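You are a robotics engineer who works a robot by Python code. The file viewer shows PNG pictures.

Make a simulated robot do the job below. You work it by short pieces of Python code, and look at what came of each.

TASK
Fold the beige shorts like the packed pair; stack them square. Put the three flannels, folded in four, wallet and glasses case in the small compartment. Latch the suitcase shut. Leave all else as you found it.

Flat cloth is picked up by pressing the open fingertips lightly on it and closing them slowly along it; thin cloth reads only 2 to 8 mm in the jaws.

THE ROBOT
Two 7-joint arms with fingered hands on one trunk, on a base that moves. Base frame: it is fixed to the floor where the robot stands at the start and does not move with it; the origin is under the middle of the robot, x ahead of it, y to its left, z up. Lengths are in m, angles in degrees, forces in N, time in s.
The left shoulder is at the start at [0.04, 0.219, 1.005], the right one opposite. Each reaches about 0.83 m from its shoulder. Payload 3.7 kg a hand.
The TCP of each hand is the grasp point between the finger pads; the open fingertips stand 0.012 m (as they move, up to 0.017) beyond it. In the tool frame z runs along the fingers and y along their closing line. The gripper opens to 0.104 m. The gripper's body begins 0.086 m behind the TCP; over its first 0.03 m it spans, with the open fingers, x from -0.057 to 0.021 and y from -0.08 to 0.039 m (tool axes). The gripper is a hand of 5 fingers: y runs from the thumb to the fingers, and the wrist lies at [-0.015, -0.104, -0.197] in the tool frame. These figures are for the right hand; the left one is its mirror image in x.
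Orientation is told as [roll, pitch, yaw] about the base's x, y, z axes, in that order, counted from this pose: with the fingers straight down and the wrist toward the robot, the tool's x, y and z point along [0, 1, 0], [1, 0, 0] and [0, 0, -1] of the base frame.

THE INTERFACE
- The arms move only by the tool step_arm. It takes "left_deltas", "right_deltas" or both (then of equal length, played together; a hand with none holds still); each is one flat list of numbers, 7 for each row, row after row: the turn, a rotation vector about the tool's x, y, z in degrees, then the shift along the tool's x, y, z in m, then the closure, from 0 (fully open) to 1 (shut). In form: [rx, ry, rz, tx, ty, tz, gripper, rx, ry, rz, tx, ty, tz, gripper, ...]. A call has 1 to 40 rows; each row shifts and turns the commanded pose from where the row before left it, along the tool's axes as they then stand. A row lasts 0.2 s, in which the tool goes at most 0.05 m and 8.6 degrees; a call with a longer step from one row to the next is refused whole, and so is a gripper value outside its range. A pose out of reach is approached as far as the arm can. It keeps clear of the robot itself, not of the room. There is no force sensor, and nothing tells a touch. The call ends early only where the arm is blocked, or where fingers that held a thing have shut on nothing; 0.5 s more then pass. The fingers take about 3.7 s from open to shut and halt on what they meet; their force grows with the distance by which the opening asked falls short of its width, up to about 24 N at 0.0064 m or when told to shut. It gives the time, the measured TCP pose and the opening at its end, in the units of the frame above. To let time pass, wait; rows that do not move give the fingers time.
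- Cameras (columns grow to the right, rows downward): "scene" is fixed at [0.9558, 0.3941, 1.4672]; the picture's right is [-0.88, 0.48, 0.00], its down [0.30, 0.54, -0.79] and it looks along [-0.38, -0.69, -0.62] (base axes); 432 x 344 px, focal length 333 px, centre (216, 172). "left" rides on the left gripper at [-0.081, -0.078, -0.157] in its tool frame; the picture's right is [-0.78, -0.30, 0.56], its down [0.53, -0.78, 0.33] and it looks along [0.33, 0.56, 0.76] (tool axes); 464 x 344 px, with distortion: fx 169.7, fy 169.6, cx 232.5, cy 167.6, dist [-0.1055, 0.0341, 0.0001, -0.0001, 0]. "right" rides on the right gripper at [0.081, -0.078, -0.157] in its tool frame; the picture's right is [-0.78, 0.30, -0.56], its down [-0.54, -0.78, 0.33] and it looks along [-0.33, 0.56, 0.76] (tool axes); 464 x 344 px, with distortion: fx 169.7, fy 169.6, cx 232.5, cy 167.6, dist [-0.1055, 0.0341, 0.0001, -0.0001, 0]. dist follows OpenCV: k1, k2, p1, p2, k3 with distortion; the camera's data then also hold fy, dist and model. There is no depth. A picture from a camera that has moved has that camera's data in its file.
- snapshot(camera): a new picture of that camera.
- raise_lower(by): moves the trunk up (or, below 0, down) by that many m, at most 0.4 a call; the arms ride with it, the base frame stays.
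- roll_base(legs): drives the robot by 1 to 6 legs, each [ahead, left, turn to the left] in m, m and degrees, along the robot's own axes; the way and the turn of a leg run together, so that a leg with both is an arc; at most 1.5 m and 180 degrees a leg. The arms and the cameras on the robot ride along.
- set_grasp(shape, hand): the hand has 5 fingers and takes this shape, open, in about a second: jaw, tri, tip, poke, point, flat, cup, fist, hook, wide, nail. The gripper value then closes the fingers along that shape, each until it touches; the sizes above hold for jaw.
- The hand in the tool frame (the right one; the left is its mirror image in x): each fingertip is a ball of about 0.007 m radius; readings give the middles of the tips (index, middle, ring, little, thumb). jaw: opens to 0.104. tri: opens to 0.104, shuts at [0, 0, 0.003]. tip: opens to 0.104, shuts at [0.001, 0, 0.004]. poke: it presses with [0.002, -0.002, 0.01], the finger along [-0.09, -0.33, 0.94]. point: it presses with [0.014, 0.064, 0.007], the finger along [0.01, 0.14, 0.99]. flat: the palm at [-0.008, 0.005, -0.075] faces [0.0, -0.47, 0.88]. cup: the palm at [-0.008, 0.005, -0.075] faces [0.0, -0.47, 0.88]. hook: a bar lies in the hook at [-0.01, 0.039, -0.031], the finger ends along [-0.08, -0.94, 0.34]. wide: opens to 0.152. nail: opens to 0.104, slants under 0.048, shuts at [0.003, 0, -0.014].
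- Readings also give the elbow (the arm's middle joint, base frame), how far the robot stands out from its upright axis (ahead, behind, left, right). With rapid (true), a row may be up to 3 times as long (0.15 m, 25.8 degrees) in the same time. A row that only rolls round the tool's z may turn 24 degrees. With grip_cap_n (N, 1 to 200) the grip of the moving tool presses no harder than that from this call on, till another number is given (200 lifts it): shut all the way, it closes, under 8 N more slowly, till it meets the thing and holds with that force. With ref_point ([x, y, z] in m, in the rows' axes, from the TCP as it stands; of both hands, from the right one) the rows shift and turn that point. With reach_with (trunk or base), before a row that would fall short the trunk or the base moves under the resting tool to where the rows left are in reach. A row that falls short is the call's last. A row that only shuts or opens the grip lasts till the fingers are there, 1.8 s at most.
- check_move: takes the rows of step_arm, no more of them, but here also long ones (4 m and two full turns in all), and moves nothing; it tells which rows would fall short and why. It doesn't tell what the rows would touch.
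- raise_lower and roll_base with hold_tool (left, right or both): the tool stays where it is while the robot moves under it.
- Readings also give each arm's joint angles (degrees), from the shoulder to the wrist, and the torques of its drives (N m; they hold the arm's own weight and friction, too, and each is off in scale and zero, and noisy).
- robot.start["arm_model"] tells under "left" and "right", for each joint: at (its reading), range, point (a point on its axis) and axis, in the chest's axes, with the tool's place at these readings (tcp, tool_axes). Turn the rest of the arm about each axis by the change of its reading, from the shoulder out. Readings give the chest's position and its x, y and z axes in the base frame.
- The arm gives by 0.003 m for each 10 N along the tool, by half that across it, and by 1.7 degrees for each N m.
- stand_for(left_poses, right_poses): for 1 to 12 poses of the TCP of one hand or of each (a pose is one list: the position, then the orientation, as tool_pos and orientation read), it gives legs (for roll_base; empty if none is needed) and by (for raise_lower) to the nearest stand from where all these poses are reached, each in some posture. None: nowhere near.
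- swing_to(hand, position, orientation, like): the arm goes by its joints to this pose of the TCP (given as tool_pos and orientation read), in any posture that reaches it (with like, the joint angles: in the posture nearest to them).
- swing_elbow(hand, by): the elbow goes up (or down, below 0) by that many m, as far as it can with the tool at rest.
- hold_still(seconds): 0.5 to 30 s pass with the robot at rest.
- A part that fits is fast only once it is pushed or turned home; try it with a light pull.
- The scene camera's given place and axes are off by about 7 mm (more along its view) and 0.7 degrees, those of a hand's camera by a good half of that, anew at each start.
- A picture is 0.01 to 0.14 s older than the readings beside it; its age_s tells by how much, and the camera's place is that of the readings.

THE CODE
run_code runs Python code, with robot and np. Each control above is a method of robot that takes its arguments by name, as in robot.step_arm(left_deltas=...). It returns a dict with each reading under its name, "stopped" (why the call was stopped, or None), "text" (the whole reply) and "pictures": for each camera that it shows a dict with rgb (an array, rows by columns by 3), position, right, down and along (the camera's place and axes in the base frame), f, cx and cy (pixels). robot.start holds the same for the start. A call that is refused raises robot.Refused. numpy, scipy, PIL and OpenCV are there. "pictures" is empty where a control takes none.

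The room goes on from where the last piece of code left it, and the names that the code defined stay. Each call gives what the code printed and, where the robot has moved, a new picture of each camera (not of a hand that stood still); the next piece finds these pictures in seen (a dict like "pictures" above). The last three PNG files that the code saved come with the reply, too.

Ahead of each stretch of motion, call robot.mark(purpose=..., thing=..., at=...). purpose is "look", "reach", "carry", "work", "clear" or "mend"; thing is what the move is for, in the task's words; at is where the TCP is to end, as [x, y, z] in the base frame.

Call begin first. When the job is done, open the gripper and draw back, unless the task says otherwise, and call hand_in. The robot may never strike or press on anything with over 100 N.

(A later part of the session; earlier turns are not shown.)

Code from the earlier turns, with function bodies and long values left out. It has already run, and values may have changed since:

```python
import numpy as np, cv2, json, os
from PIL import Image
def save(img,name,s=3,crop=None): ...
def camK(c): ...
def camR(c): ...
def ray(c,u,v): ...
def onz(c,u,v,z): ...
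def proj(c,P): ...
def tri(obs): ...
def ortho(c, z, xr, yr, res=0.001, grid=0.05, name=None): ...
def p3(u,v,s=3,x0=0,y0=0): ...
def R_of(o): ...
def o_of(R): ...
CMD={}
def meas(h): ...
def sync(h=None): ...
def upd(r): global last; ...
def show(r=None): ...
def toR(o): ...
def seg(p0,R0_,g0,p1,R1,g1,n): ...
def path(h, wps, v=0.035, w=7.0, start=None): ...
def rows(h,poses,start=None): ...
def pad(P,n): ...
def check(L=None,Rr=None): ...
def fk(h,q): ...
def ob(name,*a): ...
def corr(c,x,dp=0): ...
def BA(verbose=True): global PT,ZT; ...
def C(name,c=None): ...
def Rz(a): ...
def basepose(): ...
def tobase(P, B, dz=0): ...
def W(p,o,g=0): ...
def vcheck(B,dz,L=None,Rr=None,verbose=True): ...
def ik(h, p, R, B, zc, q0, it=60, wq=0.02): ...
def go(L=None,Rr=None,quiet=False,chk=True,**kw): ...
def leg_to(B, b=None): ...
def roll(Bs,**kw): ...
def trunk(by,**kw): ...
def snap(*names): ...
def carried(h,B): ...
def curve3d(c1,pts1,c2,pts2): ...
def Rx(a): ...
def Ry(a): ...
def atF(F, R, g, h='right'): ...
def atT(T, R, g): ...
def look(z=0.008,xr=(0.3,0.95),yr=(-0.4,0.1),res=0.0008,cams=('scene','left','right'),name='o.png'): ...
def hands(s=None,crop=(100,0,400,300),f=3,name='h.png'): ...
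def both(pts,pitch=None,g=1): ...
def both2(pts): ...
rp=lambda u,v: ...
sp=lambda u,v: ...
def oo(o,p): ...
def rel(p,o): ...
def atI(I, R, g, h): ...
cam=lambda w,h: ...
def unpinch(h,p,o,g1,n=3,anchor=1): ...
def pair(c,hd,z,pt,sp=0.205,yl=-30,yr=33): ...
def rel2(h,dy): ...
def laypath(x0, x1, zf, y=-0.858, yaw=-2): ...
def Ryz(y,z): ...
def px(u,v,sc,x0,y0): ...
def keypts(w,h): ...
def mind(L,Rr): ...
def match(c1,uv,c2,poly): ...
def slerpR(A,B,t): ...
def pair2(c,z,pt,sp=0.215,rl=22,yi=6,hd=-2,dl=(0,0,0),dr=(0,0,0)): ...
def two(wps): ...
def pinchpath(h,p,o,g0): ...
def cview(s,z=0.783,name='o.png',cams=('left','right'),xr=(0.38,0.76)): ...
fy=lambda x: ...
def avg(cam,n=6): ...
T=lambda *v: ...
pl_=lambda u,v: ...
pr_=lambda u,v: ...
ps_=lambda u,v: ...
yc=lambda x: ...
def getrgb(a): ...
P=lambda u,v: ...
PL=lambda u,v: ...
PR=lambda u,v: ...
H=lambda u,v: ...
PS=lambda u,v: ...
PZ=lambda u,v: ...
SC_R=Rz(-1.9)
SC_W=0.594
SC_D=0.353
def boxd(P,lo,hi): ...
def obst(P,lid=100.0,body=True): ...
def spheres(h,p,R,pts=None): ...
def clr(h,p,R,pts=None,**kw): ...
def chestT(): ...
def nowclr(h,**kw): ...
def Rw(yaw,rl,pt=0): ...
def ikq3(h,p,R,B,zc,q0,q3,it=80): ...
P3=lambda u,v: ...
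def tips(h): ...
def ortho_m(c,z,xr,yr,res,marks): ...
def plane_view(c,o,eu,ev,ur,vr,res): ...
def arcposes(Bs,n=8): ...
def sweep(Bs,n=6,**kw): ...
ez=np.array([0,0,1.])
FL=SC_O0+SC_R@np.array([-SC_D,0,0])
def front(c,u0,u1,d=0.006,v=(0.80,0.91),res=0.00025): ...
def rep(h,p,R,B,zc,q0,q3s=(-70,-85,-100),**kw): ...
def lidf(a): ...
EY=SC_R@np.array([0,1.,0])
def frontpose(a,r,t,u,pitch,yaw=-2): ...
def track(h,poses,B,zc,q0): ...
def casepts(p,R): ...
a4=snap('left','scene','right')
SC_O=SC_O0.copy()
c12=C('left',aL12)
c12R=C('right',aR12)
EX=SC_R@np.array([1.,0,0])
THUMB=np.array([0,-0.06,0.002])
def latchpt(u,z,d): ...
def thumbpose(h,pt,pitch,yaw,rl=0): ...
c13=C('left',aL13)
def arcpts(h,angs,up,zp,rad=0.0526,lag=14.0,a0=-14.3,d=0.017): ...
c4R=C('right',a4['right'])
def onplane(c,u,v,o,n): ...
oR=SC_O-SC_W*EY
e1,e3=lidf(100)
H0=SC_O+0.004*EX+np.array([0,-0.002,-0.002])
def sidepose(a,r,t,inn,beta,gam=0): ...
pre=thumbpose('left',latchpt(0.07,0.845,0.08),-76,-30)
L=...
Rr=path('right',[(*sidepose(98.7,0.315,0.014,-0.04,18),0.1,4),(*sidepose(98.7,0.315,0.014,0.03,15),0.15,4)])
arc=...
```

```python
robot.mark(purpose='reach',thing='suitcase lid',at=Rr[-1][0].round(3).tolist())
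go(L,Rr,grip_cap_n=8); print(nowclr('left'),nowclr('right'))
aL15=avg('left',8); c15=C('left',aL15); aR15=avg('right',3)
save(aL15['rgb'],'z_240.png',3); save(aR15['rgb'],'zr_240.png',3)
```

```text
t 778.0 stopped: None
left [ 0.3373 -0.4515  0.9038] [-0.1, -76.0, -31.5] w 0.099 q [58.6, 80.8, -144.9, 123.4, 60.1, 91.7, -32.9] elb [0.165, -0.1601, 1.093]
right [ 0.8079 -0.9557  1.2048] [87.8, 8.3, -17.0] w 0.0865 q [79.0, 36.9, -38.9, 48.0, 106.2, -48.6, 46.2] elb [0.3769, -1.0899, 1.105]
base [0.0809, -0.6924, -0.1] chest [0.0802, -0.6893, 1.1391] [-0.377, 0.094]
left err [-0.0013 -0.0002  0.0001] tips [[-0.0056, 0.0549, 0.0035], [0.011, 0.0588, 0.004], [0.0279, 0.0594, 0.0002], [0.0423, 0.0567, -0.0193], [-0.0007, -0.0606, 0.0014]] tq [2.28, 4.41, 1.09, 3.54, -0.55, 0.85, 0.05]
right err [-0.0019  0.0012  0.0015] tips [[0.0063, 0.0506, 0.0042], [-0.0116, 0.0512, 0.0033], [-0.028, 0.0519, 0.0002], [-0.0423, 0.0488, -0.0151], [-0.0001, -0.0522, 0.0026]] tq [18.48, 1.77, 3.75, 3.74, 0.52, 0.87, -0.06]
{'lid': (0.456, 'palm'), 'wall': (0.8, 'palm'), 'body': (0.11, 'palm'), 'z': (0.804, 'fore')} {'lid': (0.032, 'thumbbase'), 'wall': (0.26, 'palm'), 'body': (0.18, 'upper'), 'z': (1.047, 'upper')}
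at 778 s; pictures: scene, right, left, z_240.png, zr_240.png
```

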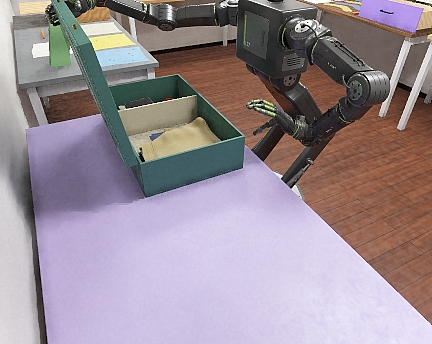

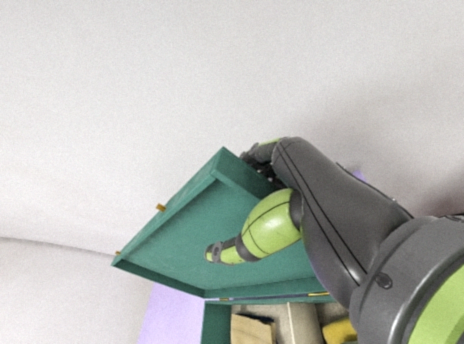

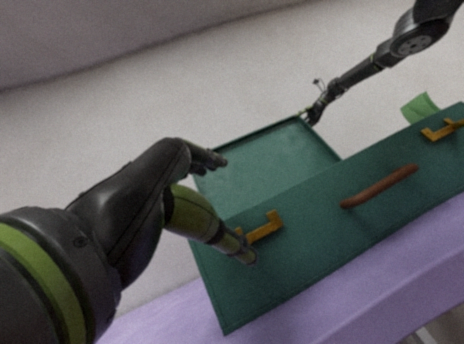

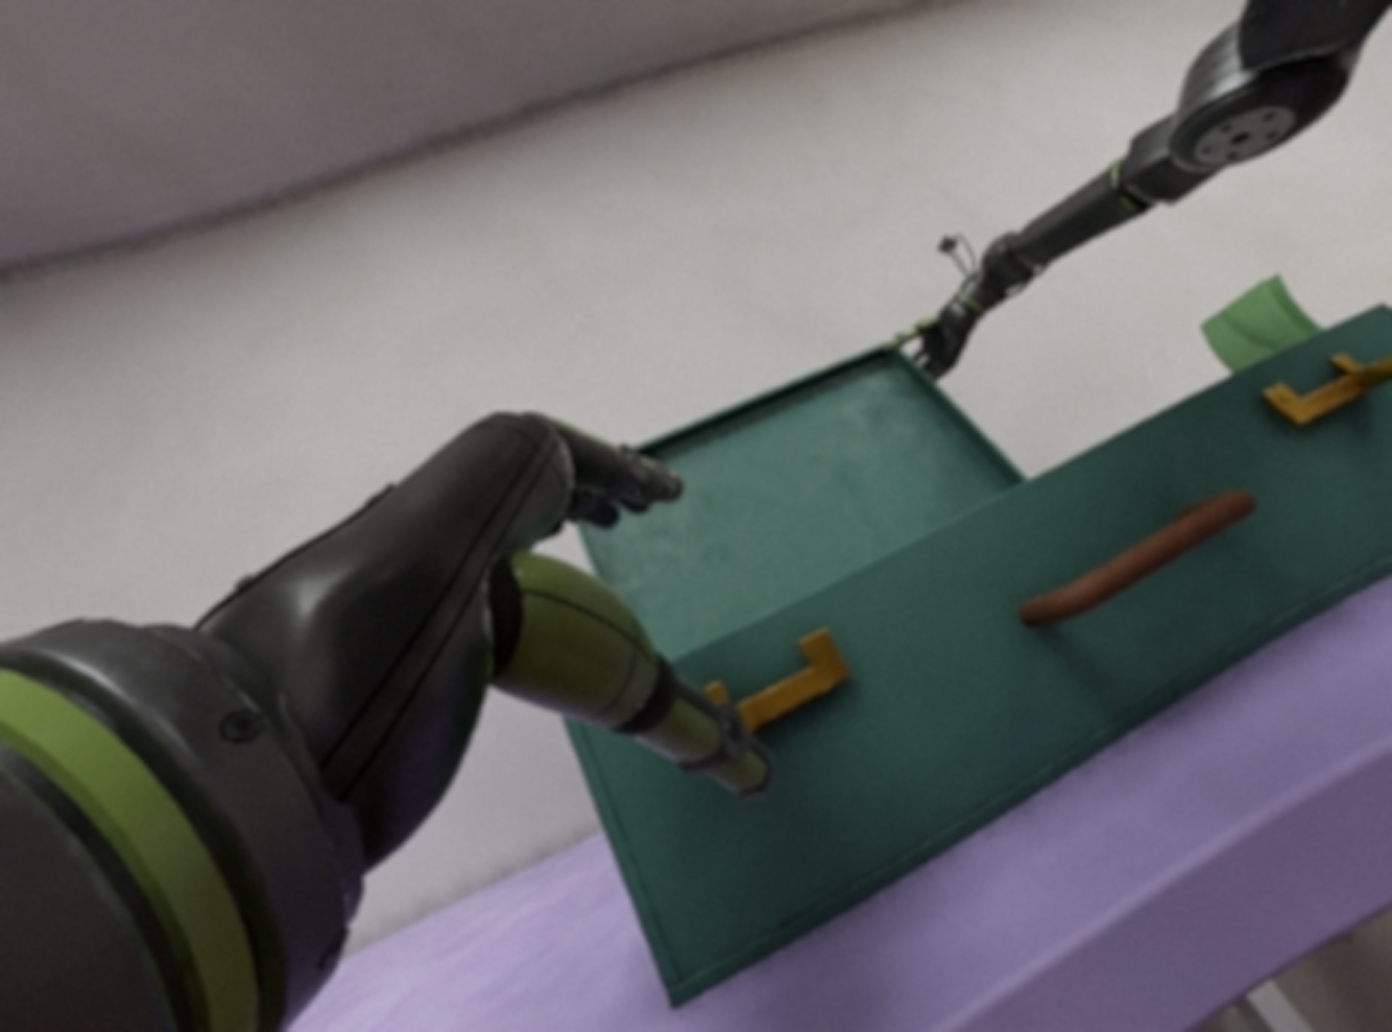

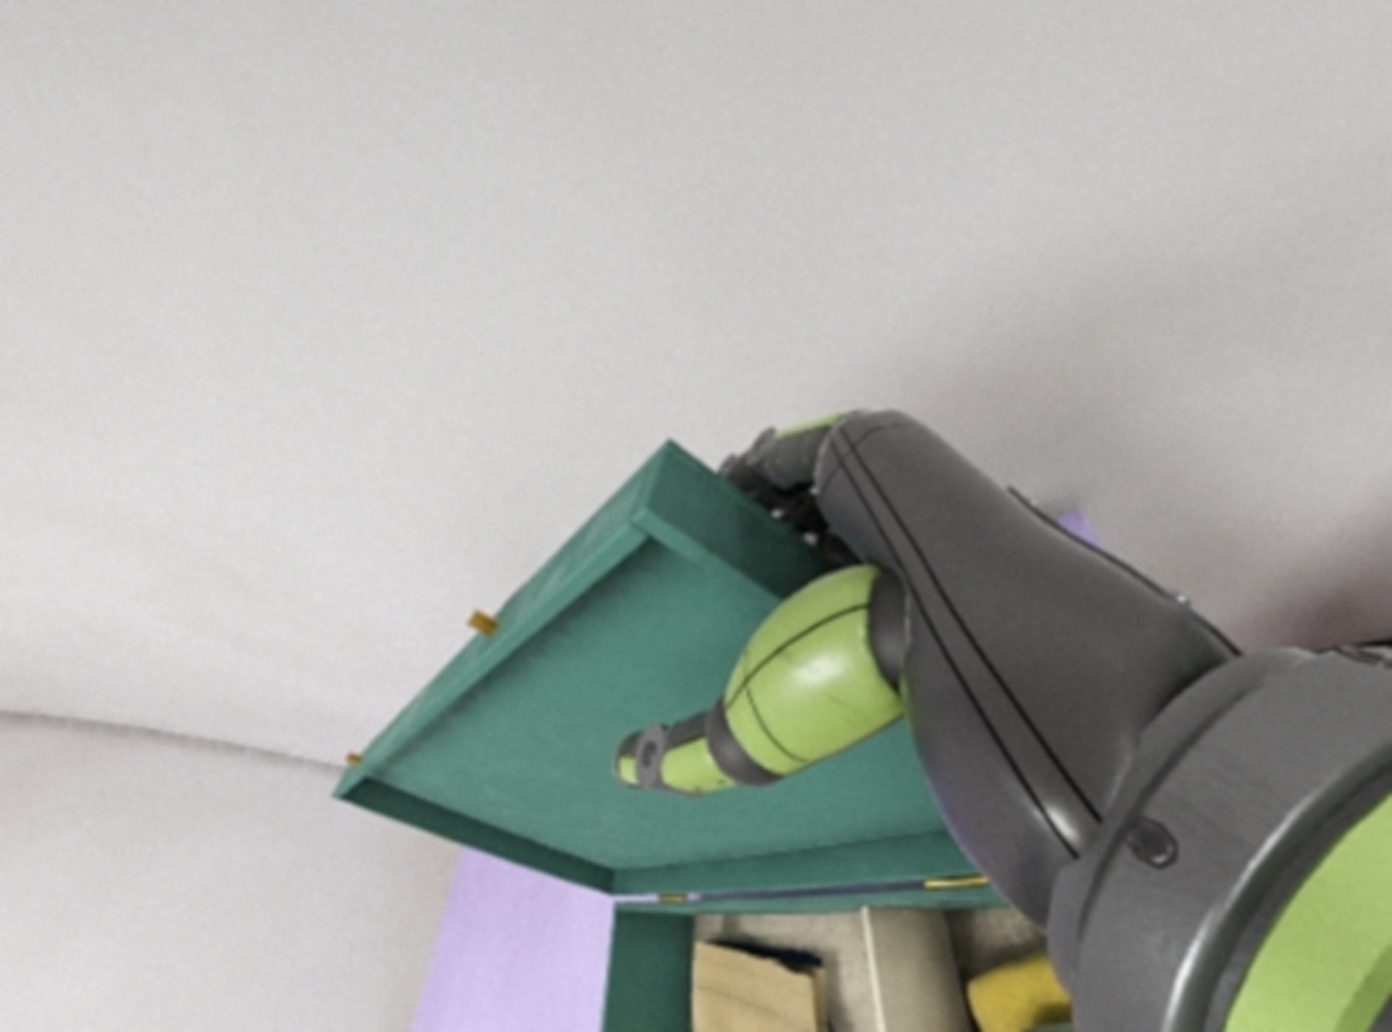

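```python
robot.mark(purpose='work',thing='suitcase lid',at=sidepose(7,0.315,0.012,0.03,-13)[0].round(3).tolist())
arc=[(*sidepose(a,0.315,0.012,0.03,b),g,n) for a,b,g,n in [(98.7,15,0.40,3),(94,14,0.42,2),(88,12,0.44,2),(80,9,0.44,3),(70,6,0.44,2),(60,3,0.44,2)]]
go(None,path('right',arc))
a6=snap('scene','right','left'); save(a6['scene']['rgb'],'sc_241.png',5,(30,0,270,210)); hands(a6,(100,60,400,340),3,'h_241.png')
```

```text
t 782.1 stopped: None
left [ 0.337  -0.452   0.9041] [-0.1, -76.0, -31.5] w 0.099 q [58.6, 80.7, -144.9, 123.4, 60.2, 91.7, -32.9] elb [0.165, -0.1601, 1.093]
right [ 0.5991 -0.9499  1.1743] [91.8, -29.9, -5.4] w 0.0581 q [30.0, 46.2, -0.4, 93.6, 133.2, -45.6, 3.2] elb [0.2451, -1.138, 0.96]
base [0.0809, -0.6924, -0.1] chest [0.0796, -0.6896, 1.1392] [-0.377, 0.094]
right err [-0.0022  0.      0.0015] tips [[0.0052, 0.0353, 0.0033], [-0.0119, 0.0359, 0.0042], [-0.0289, 0.0376, 0.0004], [-0.0415, 0.0396, -0.0118], [0.0007, -0.037, 0.0035]] tq [11.58, 7.84, 4.25, 4.11, 0.52, 0.58, -0.04]
at 782 s; pictures: scene, right, sc_241.png, h_241.png
```

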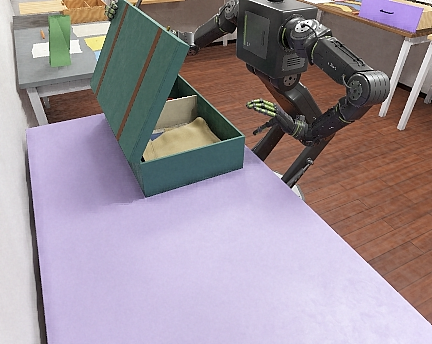

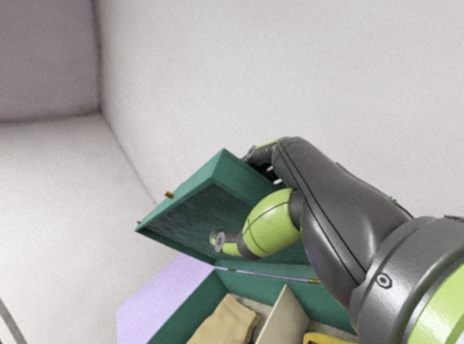

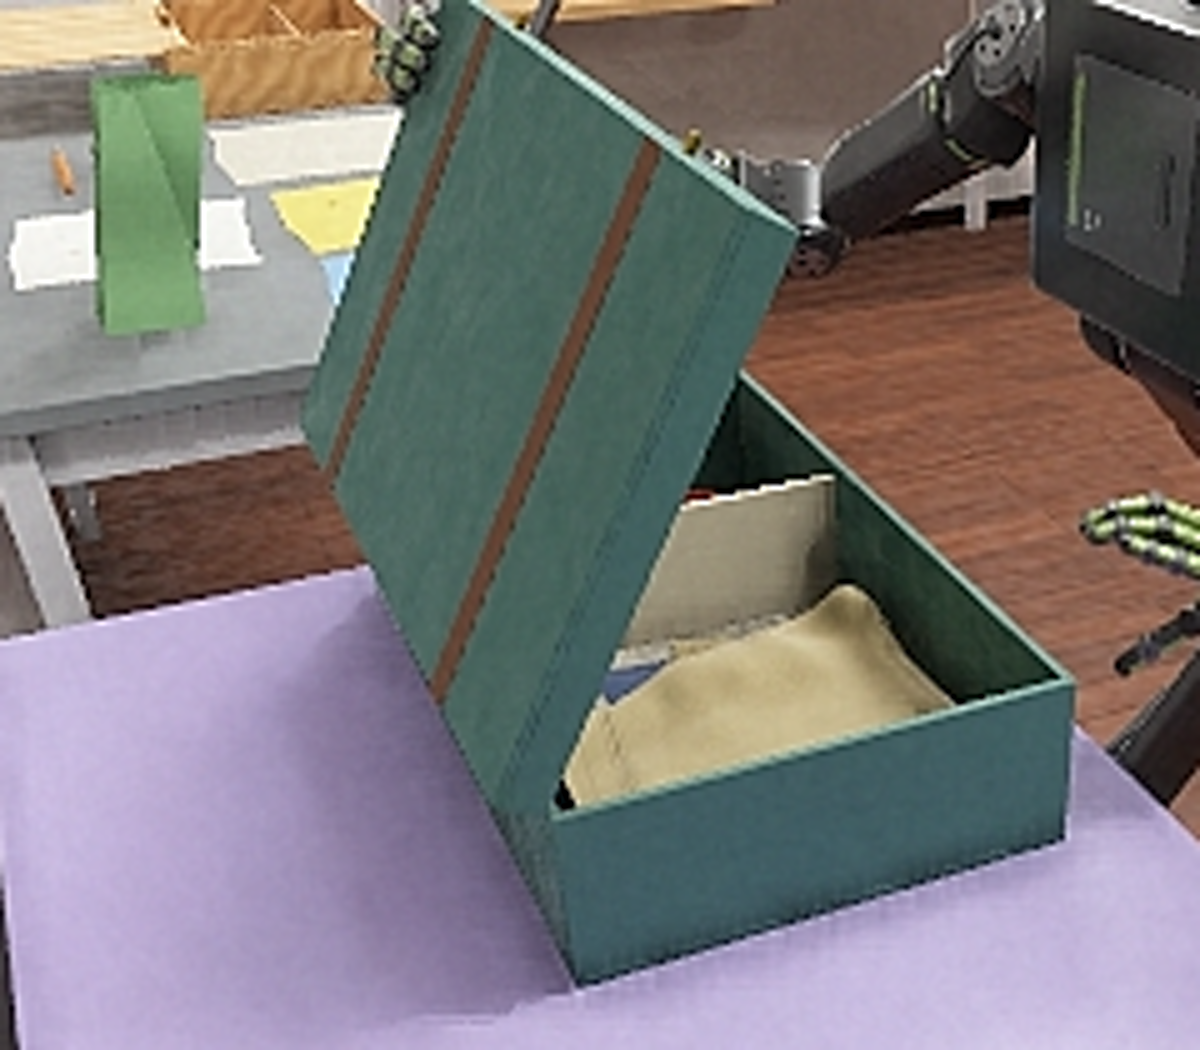

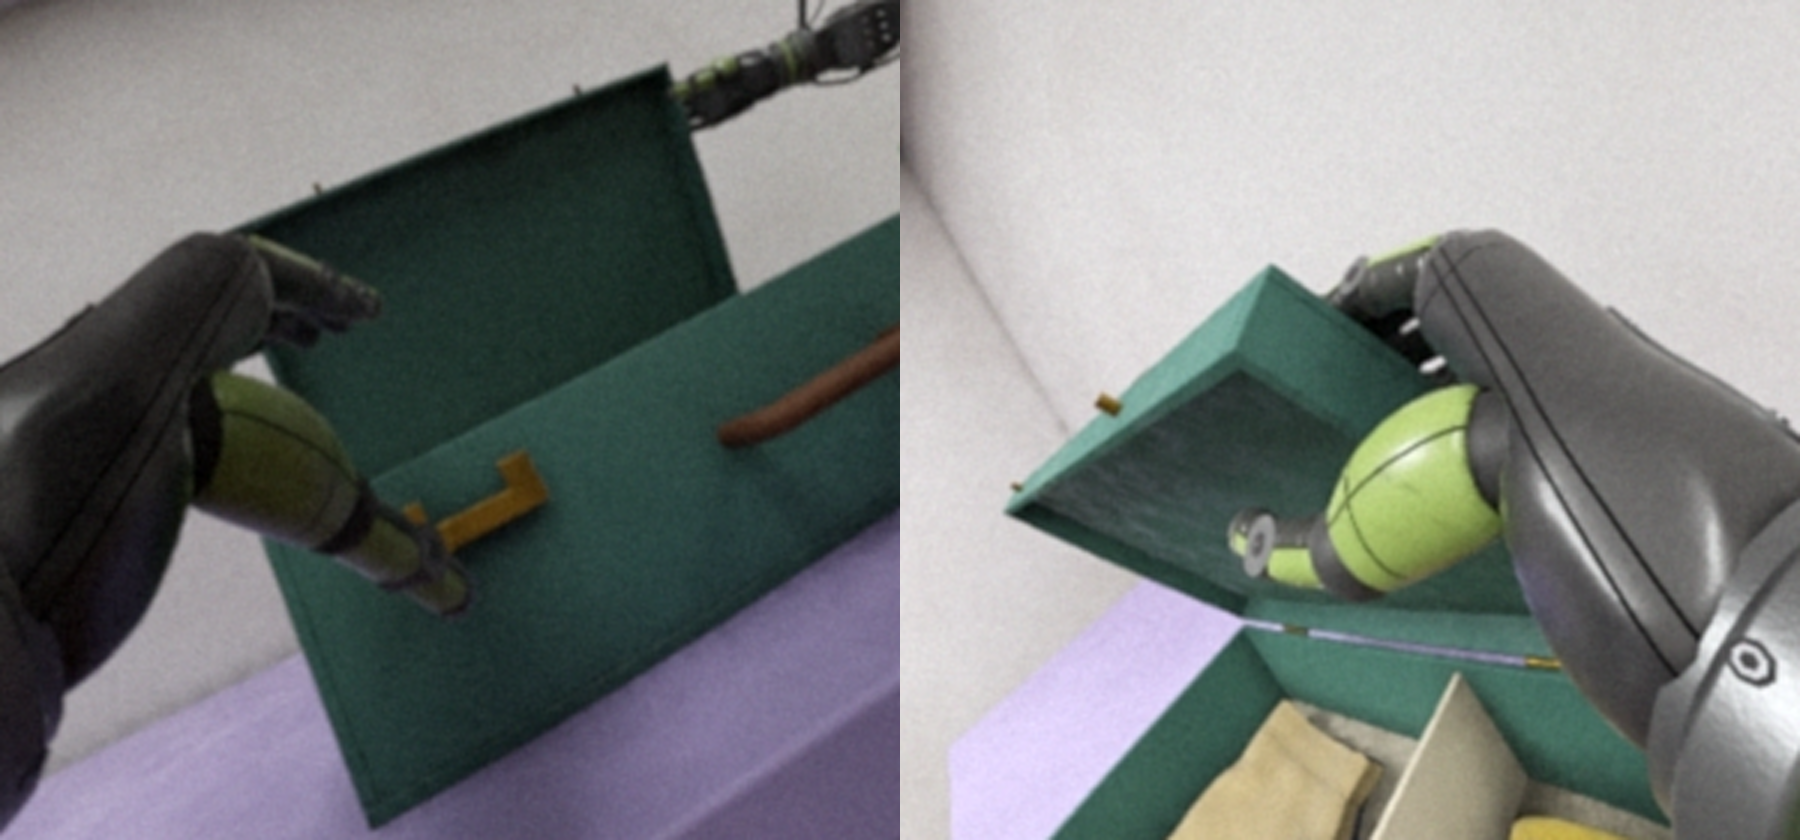

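```python
arc=[(*sidepose(a,0.315,0.012,0.028,b),0.44,n) for a,b,n in [(50,0,2),(40,-4,2),(30,-7,2),(20,-10,2),(12,-12,2)]]
P_=path('right',arc); t=check(None,P_+path('right',[(*sidepose(7,0.315,0.012,0.025,-13),0.44,2),(*sidepose(7,0.315,0.012,-0.04,-13),0.44,3)],start=P_[-1]))
go(None,P_); print(nowclr('right',lid=12))
a7=snap('scene','right','left'); save(a7['scene']['rgb'],'sc_242.png',5,(30,0,270,210)); hands(a7,(100,60,464,340),2.5,'h_242.png')
```

```text
every row is in reach
right fingertips at the last pose, as now bent (base frame): [[0.432, -1.002, 0.98], [0.449, -1.003, 0.978], [0.466, -1.007, 0.978], [0.48, -1.019, 0.981], [0.429, -1.019, 0.909]]
t 784.5 stopped: None
left [ 0.3364 -0.4517  0.9043] [-0.1, -76.0, -31.5] w 0.099 q [58.5, 80.5, -144.9, 123.2, 60.3, 91.8, -33.0] elb [0.166, -0.1599, 1.093]
right [ 0.4406 -0.9461  0.9716] [45.8, -73.3, 43.7] w 0.0587 q [5.8, 26.3, 20.3, 88.1, 139.7, -95.6, -60.3] elb [0.165, -1.0561, 0.8629]
base [0.081, -0.6924, -0.1] chest [0.079, -0.6896, 1.1398] [-0.377, 0.094]
right err [-0.0022  0.0006  0.0004] tips [[0.0052, 0.0353, 0.0033], [-0.0119, 0.0359, 0.0042], [-0.0289, 0.0376, 0.0004], [-0.0426, 0.0395, -0.0126], [0.0001, -0.0384, 0.0028]] tq [8.97, 8.23, 2.03, 5.29, 1.09, 0.49, 0.05]
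{'lid': (0.024, 'thumbbase'), 'wall': (0.583, 'palm'), 'body': (0.041, 'thumbbase'), 'z': (0.805, 'upper')}
at 785 s; pictures: scene, right, sc_242.png, h_242.png
```

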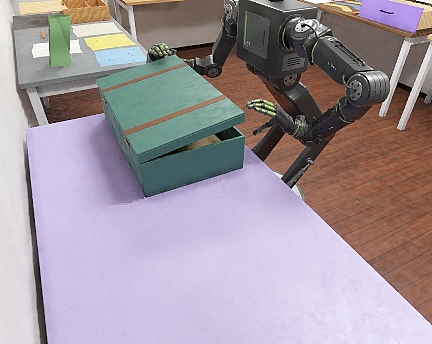

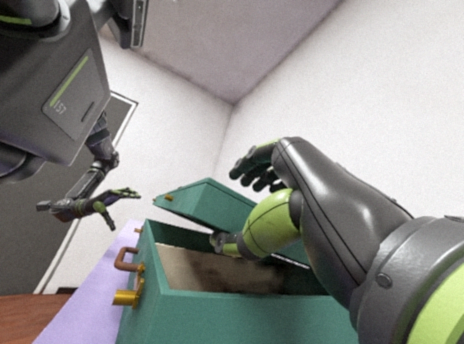

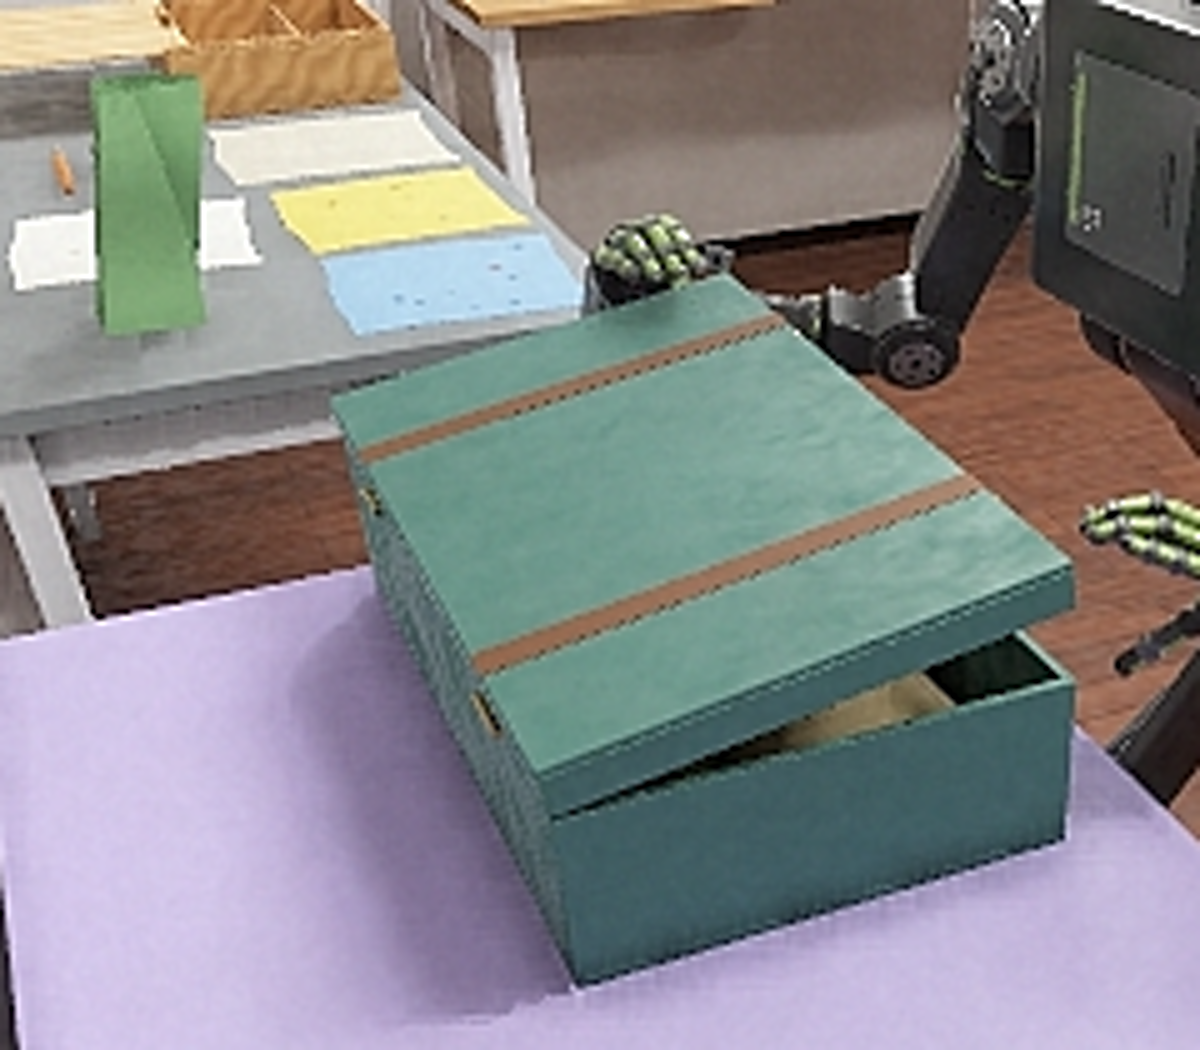

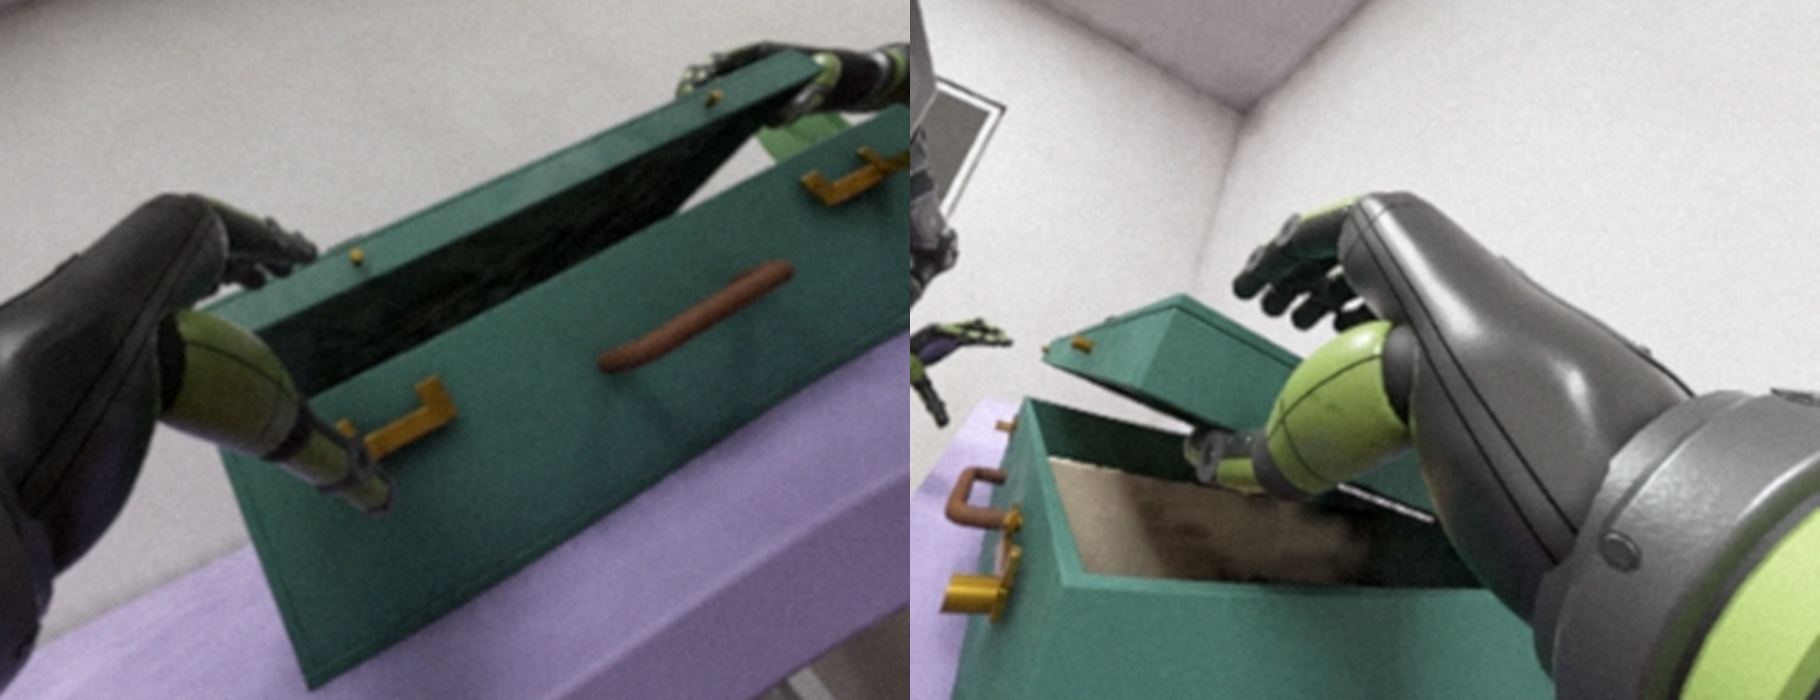

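```python
arc=[(*sidepose(9,0.315,0.012,0.022,-13),0.44,2),(*sidepose(7.1,0.315,0.012,0.016,-13),0.44,2),(*sidepose(6.8,0.315,0.012,0.004,-13),0.44,2),(*sidepose(6.3,0.315,0.012,-0.008,-13),0.44,2),(*sidepose(6.3,0.315,0.012,-0.03,-13),0.42,2)]
P_=path('right',arc)
for p,R,g in P_[1::2]: print(((p+R@np.array([0,-0.0378,0.003])-oR)@SC_R).round(4))
go(None,P_)
a8=snap('scene','right','left'); save(a8['scene']['rgb'],'sc_243.png',5,(30,0,270,210)); hands(a8,(100,60,464,340),2.5,'h_243.png')
```

```text
[-0.311   0.0144  0.0221]
[-0.3117  0.0084  0.0116]
[-0.3117 -0.0036  0.01  ]
[-0.3118 -0.0156  0.0072]
[-0.3118 -0.0376  0.0072]
t 787.1 stopped: None
left [ 0.3363 -0.4518  0.9042] [-0.1, -76.0, -31.5] w 0.099 q [58.5, 80.5, -144.9, 123.2, 60.3, 91.9, -33.0] elb [0.166, -0.1599, 1.093]
right [ 0.4325 -1.0036  0.9416] [25.1, -75.5, 63.7] w 0.0587 q [9.1, 30.2, 23.0, 73.8, 140.6, -109.0, -68.7] elb [0.1789, -1.0753, 0.8771]
base [0.081, -0.6924, -0.1] chest [0.0789, -0.6897, 1.1398] [-0.377, 0.094]
right err [-0.0022  0.0009  0.0011] tips [[0.0061, 0.0377, 0.0027], [-0.0112, 0.0369, 0.0046], [-0.0286, 0.0385, -0.0001], [-0.0424, 0.0403, -0.0136], [0.0001, -0.0384, 0.0028]] tq [8.36, 8.38, 2.14, 5.01, 0.75, 0.25, -0.05]
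at 787 s; pictures: scene, right, sc_243.png, h_243.png
```

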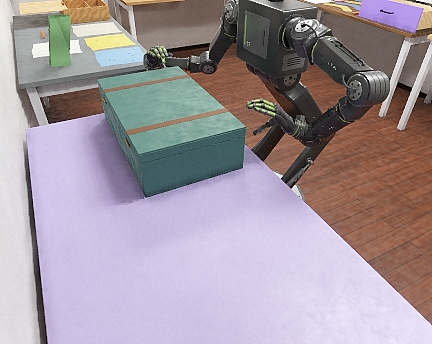

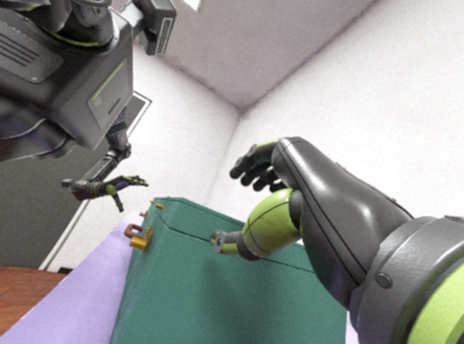

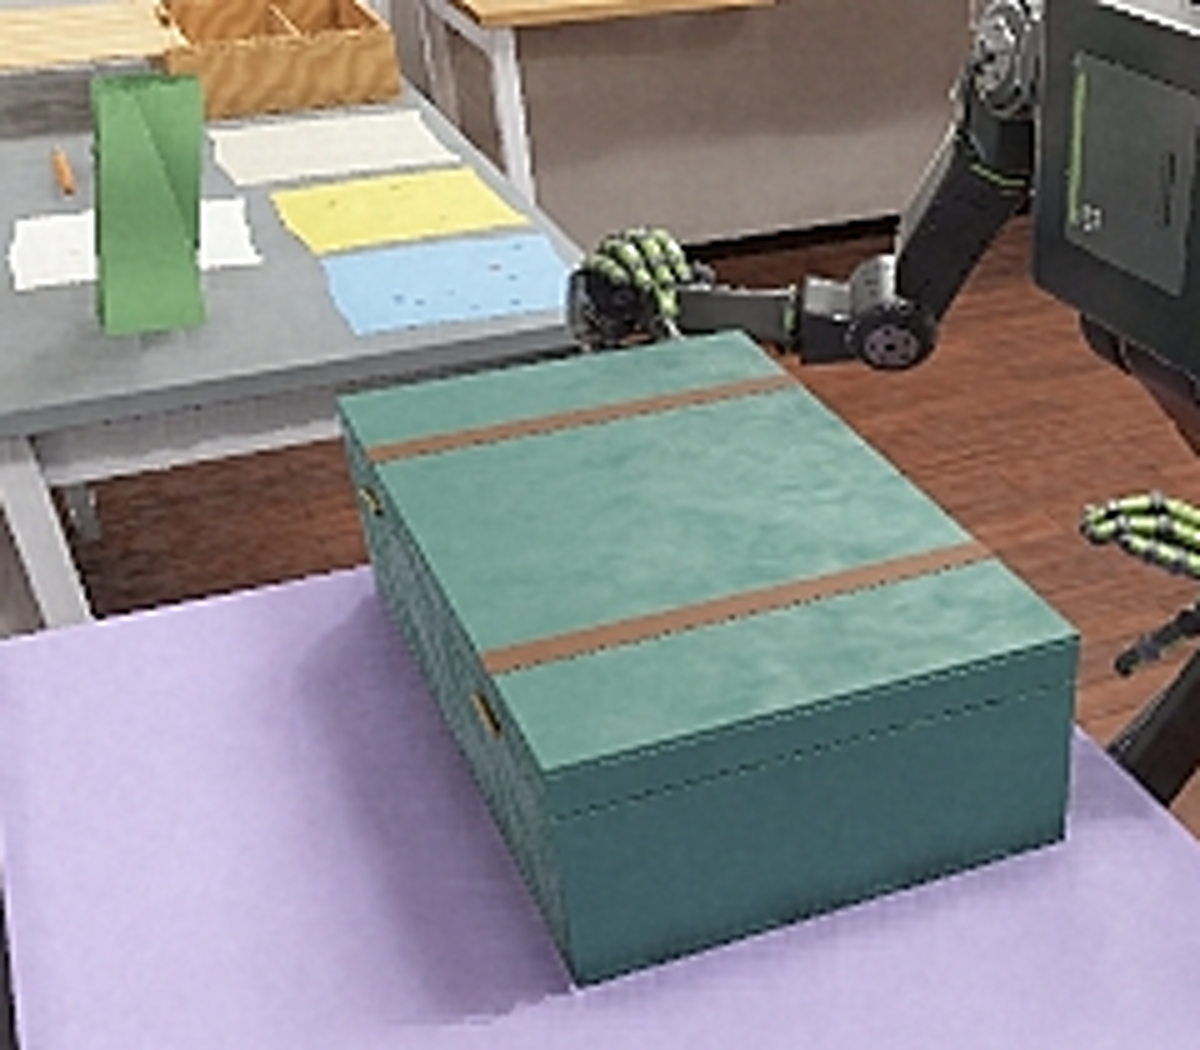

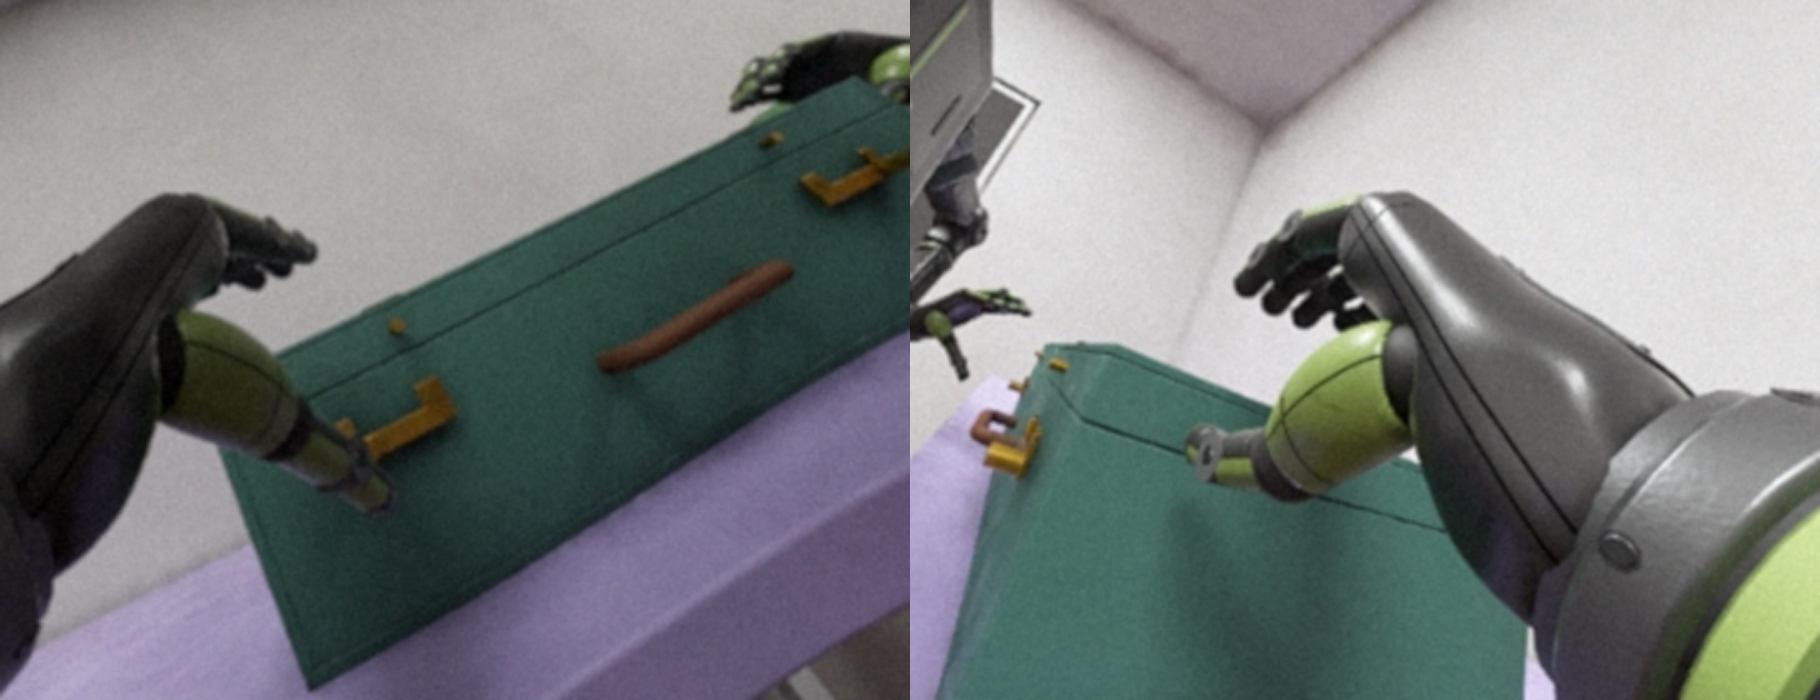

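```python
def Rl(yaw,pitch=-76): return Rz(yaw-1.9)@Ry(pitch)@R_of([0,0,0])
for yaw in (30,38,45):
    preR=thumbpose('right',latchpt(0.53,0.842,0.07),-76,yaw)
    Rr=path('right',[((0.375,-1.012,0.94),Rl(72),0.25,3),((0.335,-0.965,0.922),Rl(52),0.08,3),(preR[0],preR[1],0.0,3)])
    P_=Rr+path('right',[(*thumbpose('right',pt,-76,yaw),0,2) for pt in arcpts('right',(-5,30,60,92),0.467,0.869)],start=Rr[-1])
    print(yaw,preR[0],robot.check_move(right_deltas=rows('right',P_))['text'].split('\n')[0][:250])
    print([ (round(float(obst(np.array([p+R@np.array([0,-0.06+0.05*g,0.002])]),lid=0)['body'][0]),3),clr('right',p,R,lid=0)['body'][0]) for p,R,g in P_[::2]])
```

```text
30 [ 0.3338 -0.8988  0.9007] every row is in reach
[(0.043, 0.084), (0.053, 0.094), (0.052, 0.085), (0.065, 0.089), (0.07, 0.098), (0.017, 0.047), (0.017, 0.047), (0.017, 0.053), (0.026, 0.063)]
38 [ 0.3328 -0.8973  0.9007] every row is in reach
[(0.043, 0.084), (0.053, 0.094), (0.052, 0.085), (0.065, 0.088), (0.07, 0.09), (0.017, 0.043), (0.017, 0.043), (0.017, 0.05), (0.026, 0.06)]
45 [ 0.3318 -0.8961  0.9007] every row is in reach
[(0.043, 0.084), (0.053, 0.094), (0.052, 0.085), (0.065, 0.087), (0.07, 0.082), (0.017, 0.037), (0.017, 0.039), (0.017, 0.046), (0.026, 0.057)]
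at 787 s; pictures: scene
```

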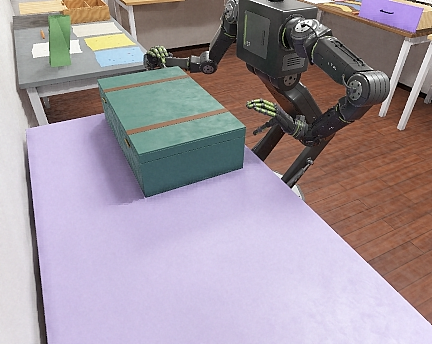

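```python
preR=thumbpose('right',latchpt(0.528,0.835,0.055),-76,36)
Rr=path('right',[((0.375,-1.012,0.94),Rl(72),0.25,3),((0.337,-0.965,0.92),Rl(52),0.08,3),(preR[0],preR[1],0.0,4)])
preL=thumbpose('left',latchpt(0.068,0.835,0.055),-76,-32)
L=path('left',[(preL[0],preL[1],0.0,4)])
robot.mark(purpose='reach',thing='suitcase latches',at=preR[0].round(3).tolist())
go(L,Rr)
aL16=avg('left',10); c16L=C('left',aL16); aR16=avg('right',10); c16R=C('right',aR16)
def front(c,u0,u1,d=0.004,v=(0.76,0.95),res=0.00025): return plane_view(c,np.r_[FL[:2],0]-d*EX,-EY,ez,(u0,u1),v,res)
Image.fromarray(np.hstack([front(c16L,-0.01,0.2),front(c16R,0.395,0.605)])).save('pv_244.png')
Image.fromarray(np.hstack([cv2.resize(a['rgb'][150:344,150:344] if k=='l' else a['rgb'][150:344,120:314],None,fx=4.5,fy=4.5,interpolation=cv2.INTER_CUBIC) for k,a in (('l',aL16),('r',aR16))])).save('h_244.png')
def uzd(p): q=(np.array(p)-np.r_[FL[:2],0]); return np.array([-q@EY,q[2],-q@EX]).round(4)
print(uzd(tips('left')[4]),uzd(tips('right')[4]),uzd(c16L['position']),uzd(c16R['position']))
```

```text
t 790.2 stopped: None
left [ 0.3611 -0.4505  0.8941] [-0.3, -76.3, -33.4] w 0.099 q [53.0, 79.6, -133.8, 119.2, 61.6, 88.2, -27.5] elb [0.1692, -0.161, 1.0869]
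right [ 0.3467 -0.8951  0.8935] [-1.3, -76.3, 35.6] w 0.1016 q [-38.3, -9.0, 32.9, 122.1, 130.2, -71.3, -104.4] elb [-0.0638, -0.87, 0.883]
base [0.081, -0.6924, -0.1] chest [0.0775, -0.6884, 1.1402] [-0.377, 0.094]
left err [-0.0023 -0.0001  0.0004] tips [[-0.006, 0.0554, 0.0043], [0.011, 0.0588, 0.004], [0.0279, 0.0594, 0.0002], [0.0423, 0.0567, -0.0193], [-0.0007, -0.0606, 0.0014]] tq [3.04, 5.71, 1.61, 3.43, -0.57, 1.05, 0.08]
right err [-0.0014  0.001  -0.0002] tips [[0.0062, 0.0584, 0.003], [-0.011, 0.0593, 0.0039], [-0.0276, 0.0588, 0.0007], [-0.0429, 0.0542, -0.0172], [-0.0002, -0.0596, 0.0023]] tq [-2.34, 0.38, 0.26, 5.72, 0.83, -0.19, 0.02]
[0.0686 0.8349 0.0581] [0.5271 0.8351 0.0556] [0.0574 0.8544 0.2336] [0.5527 0.8587 0.2267]
at 790 s; pictures: scene, right, left, pv_244.png, h_244.png
```

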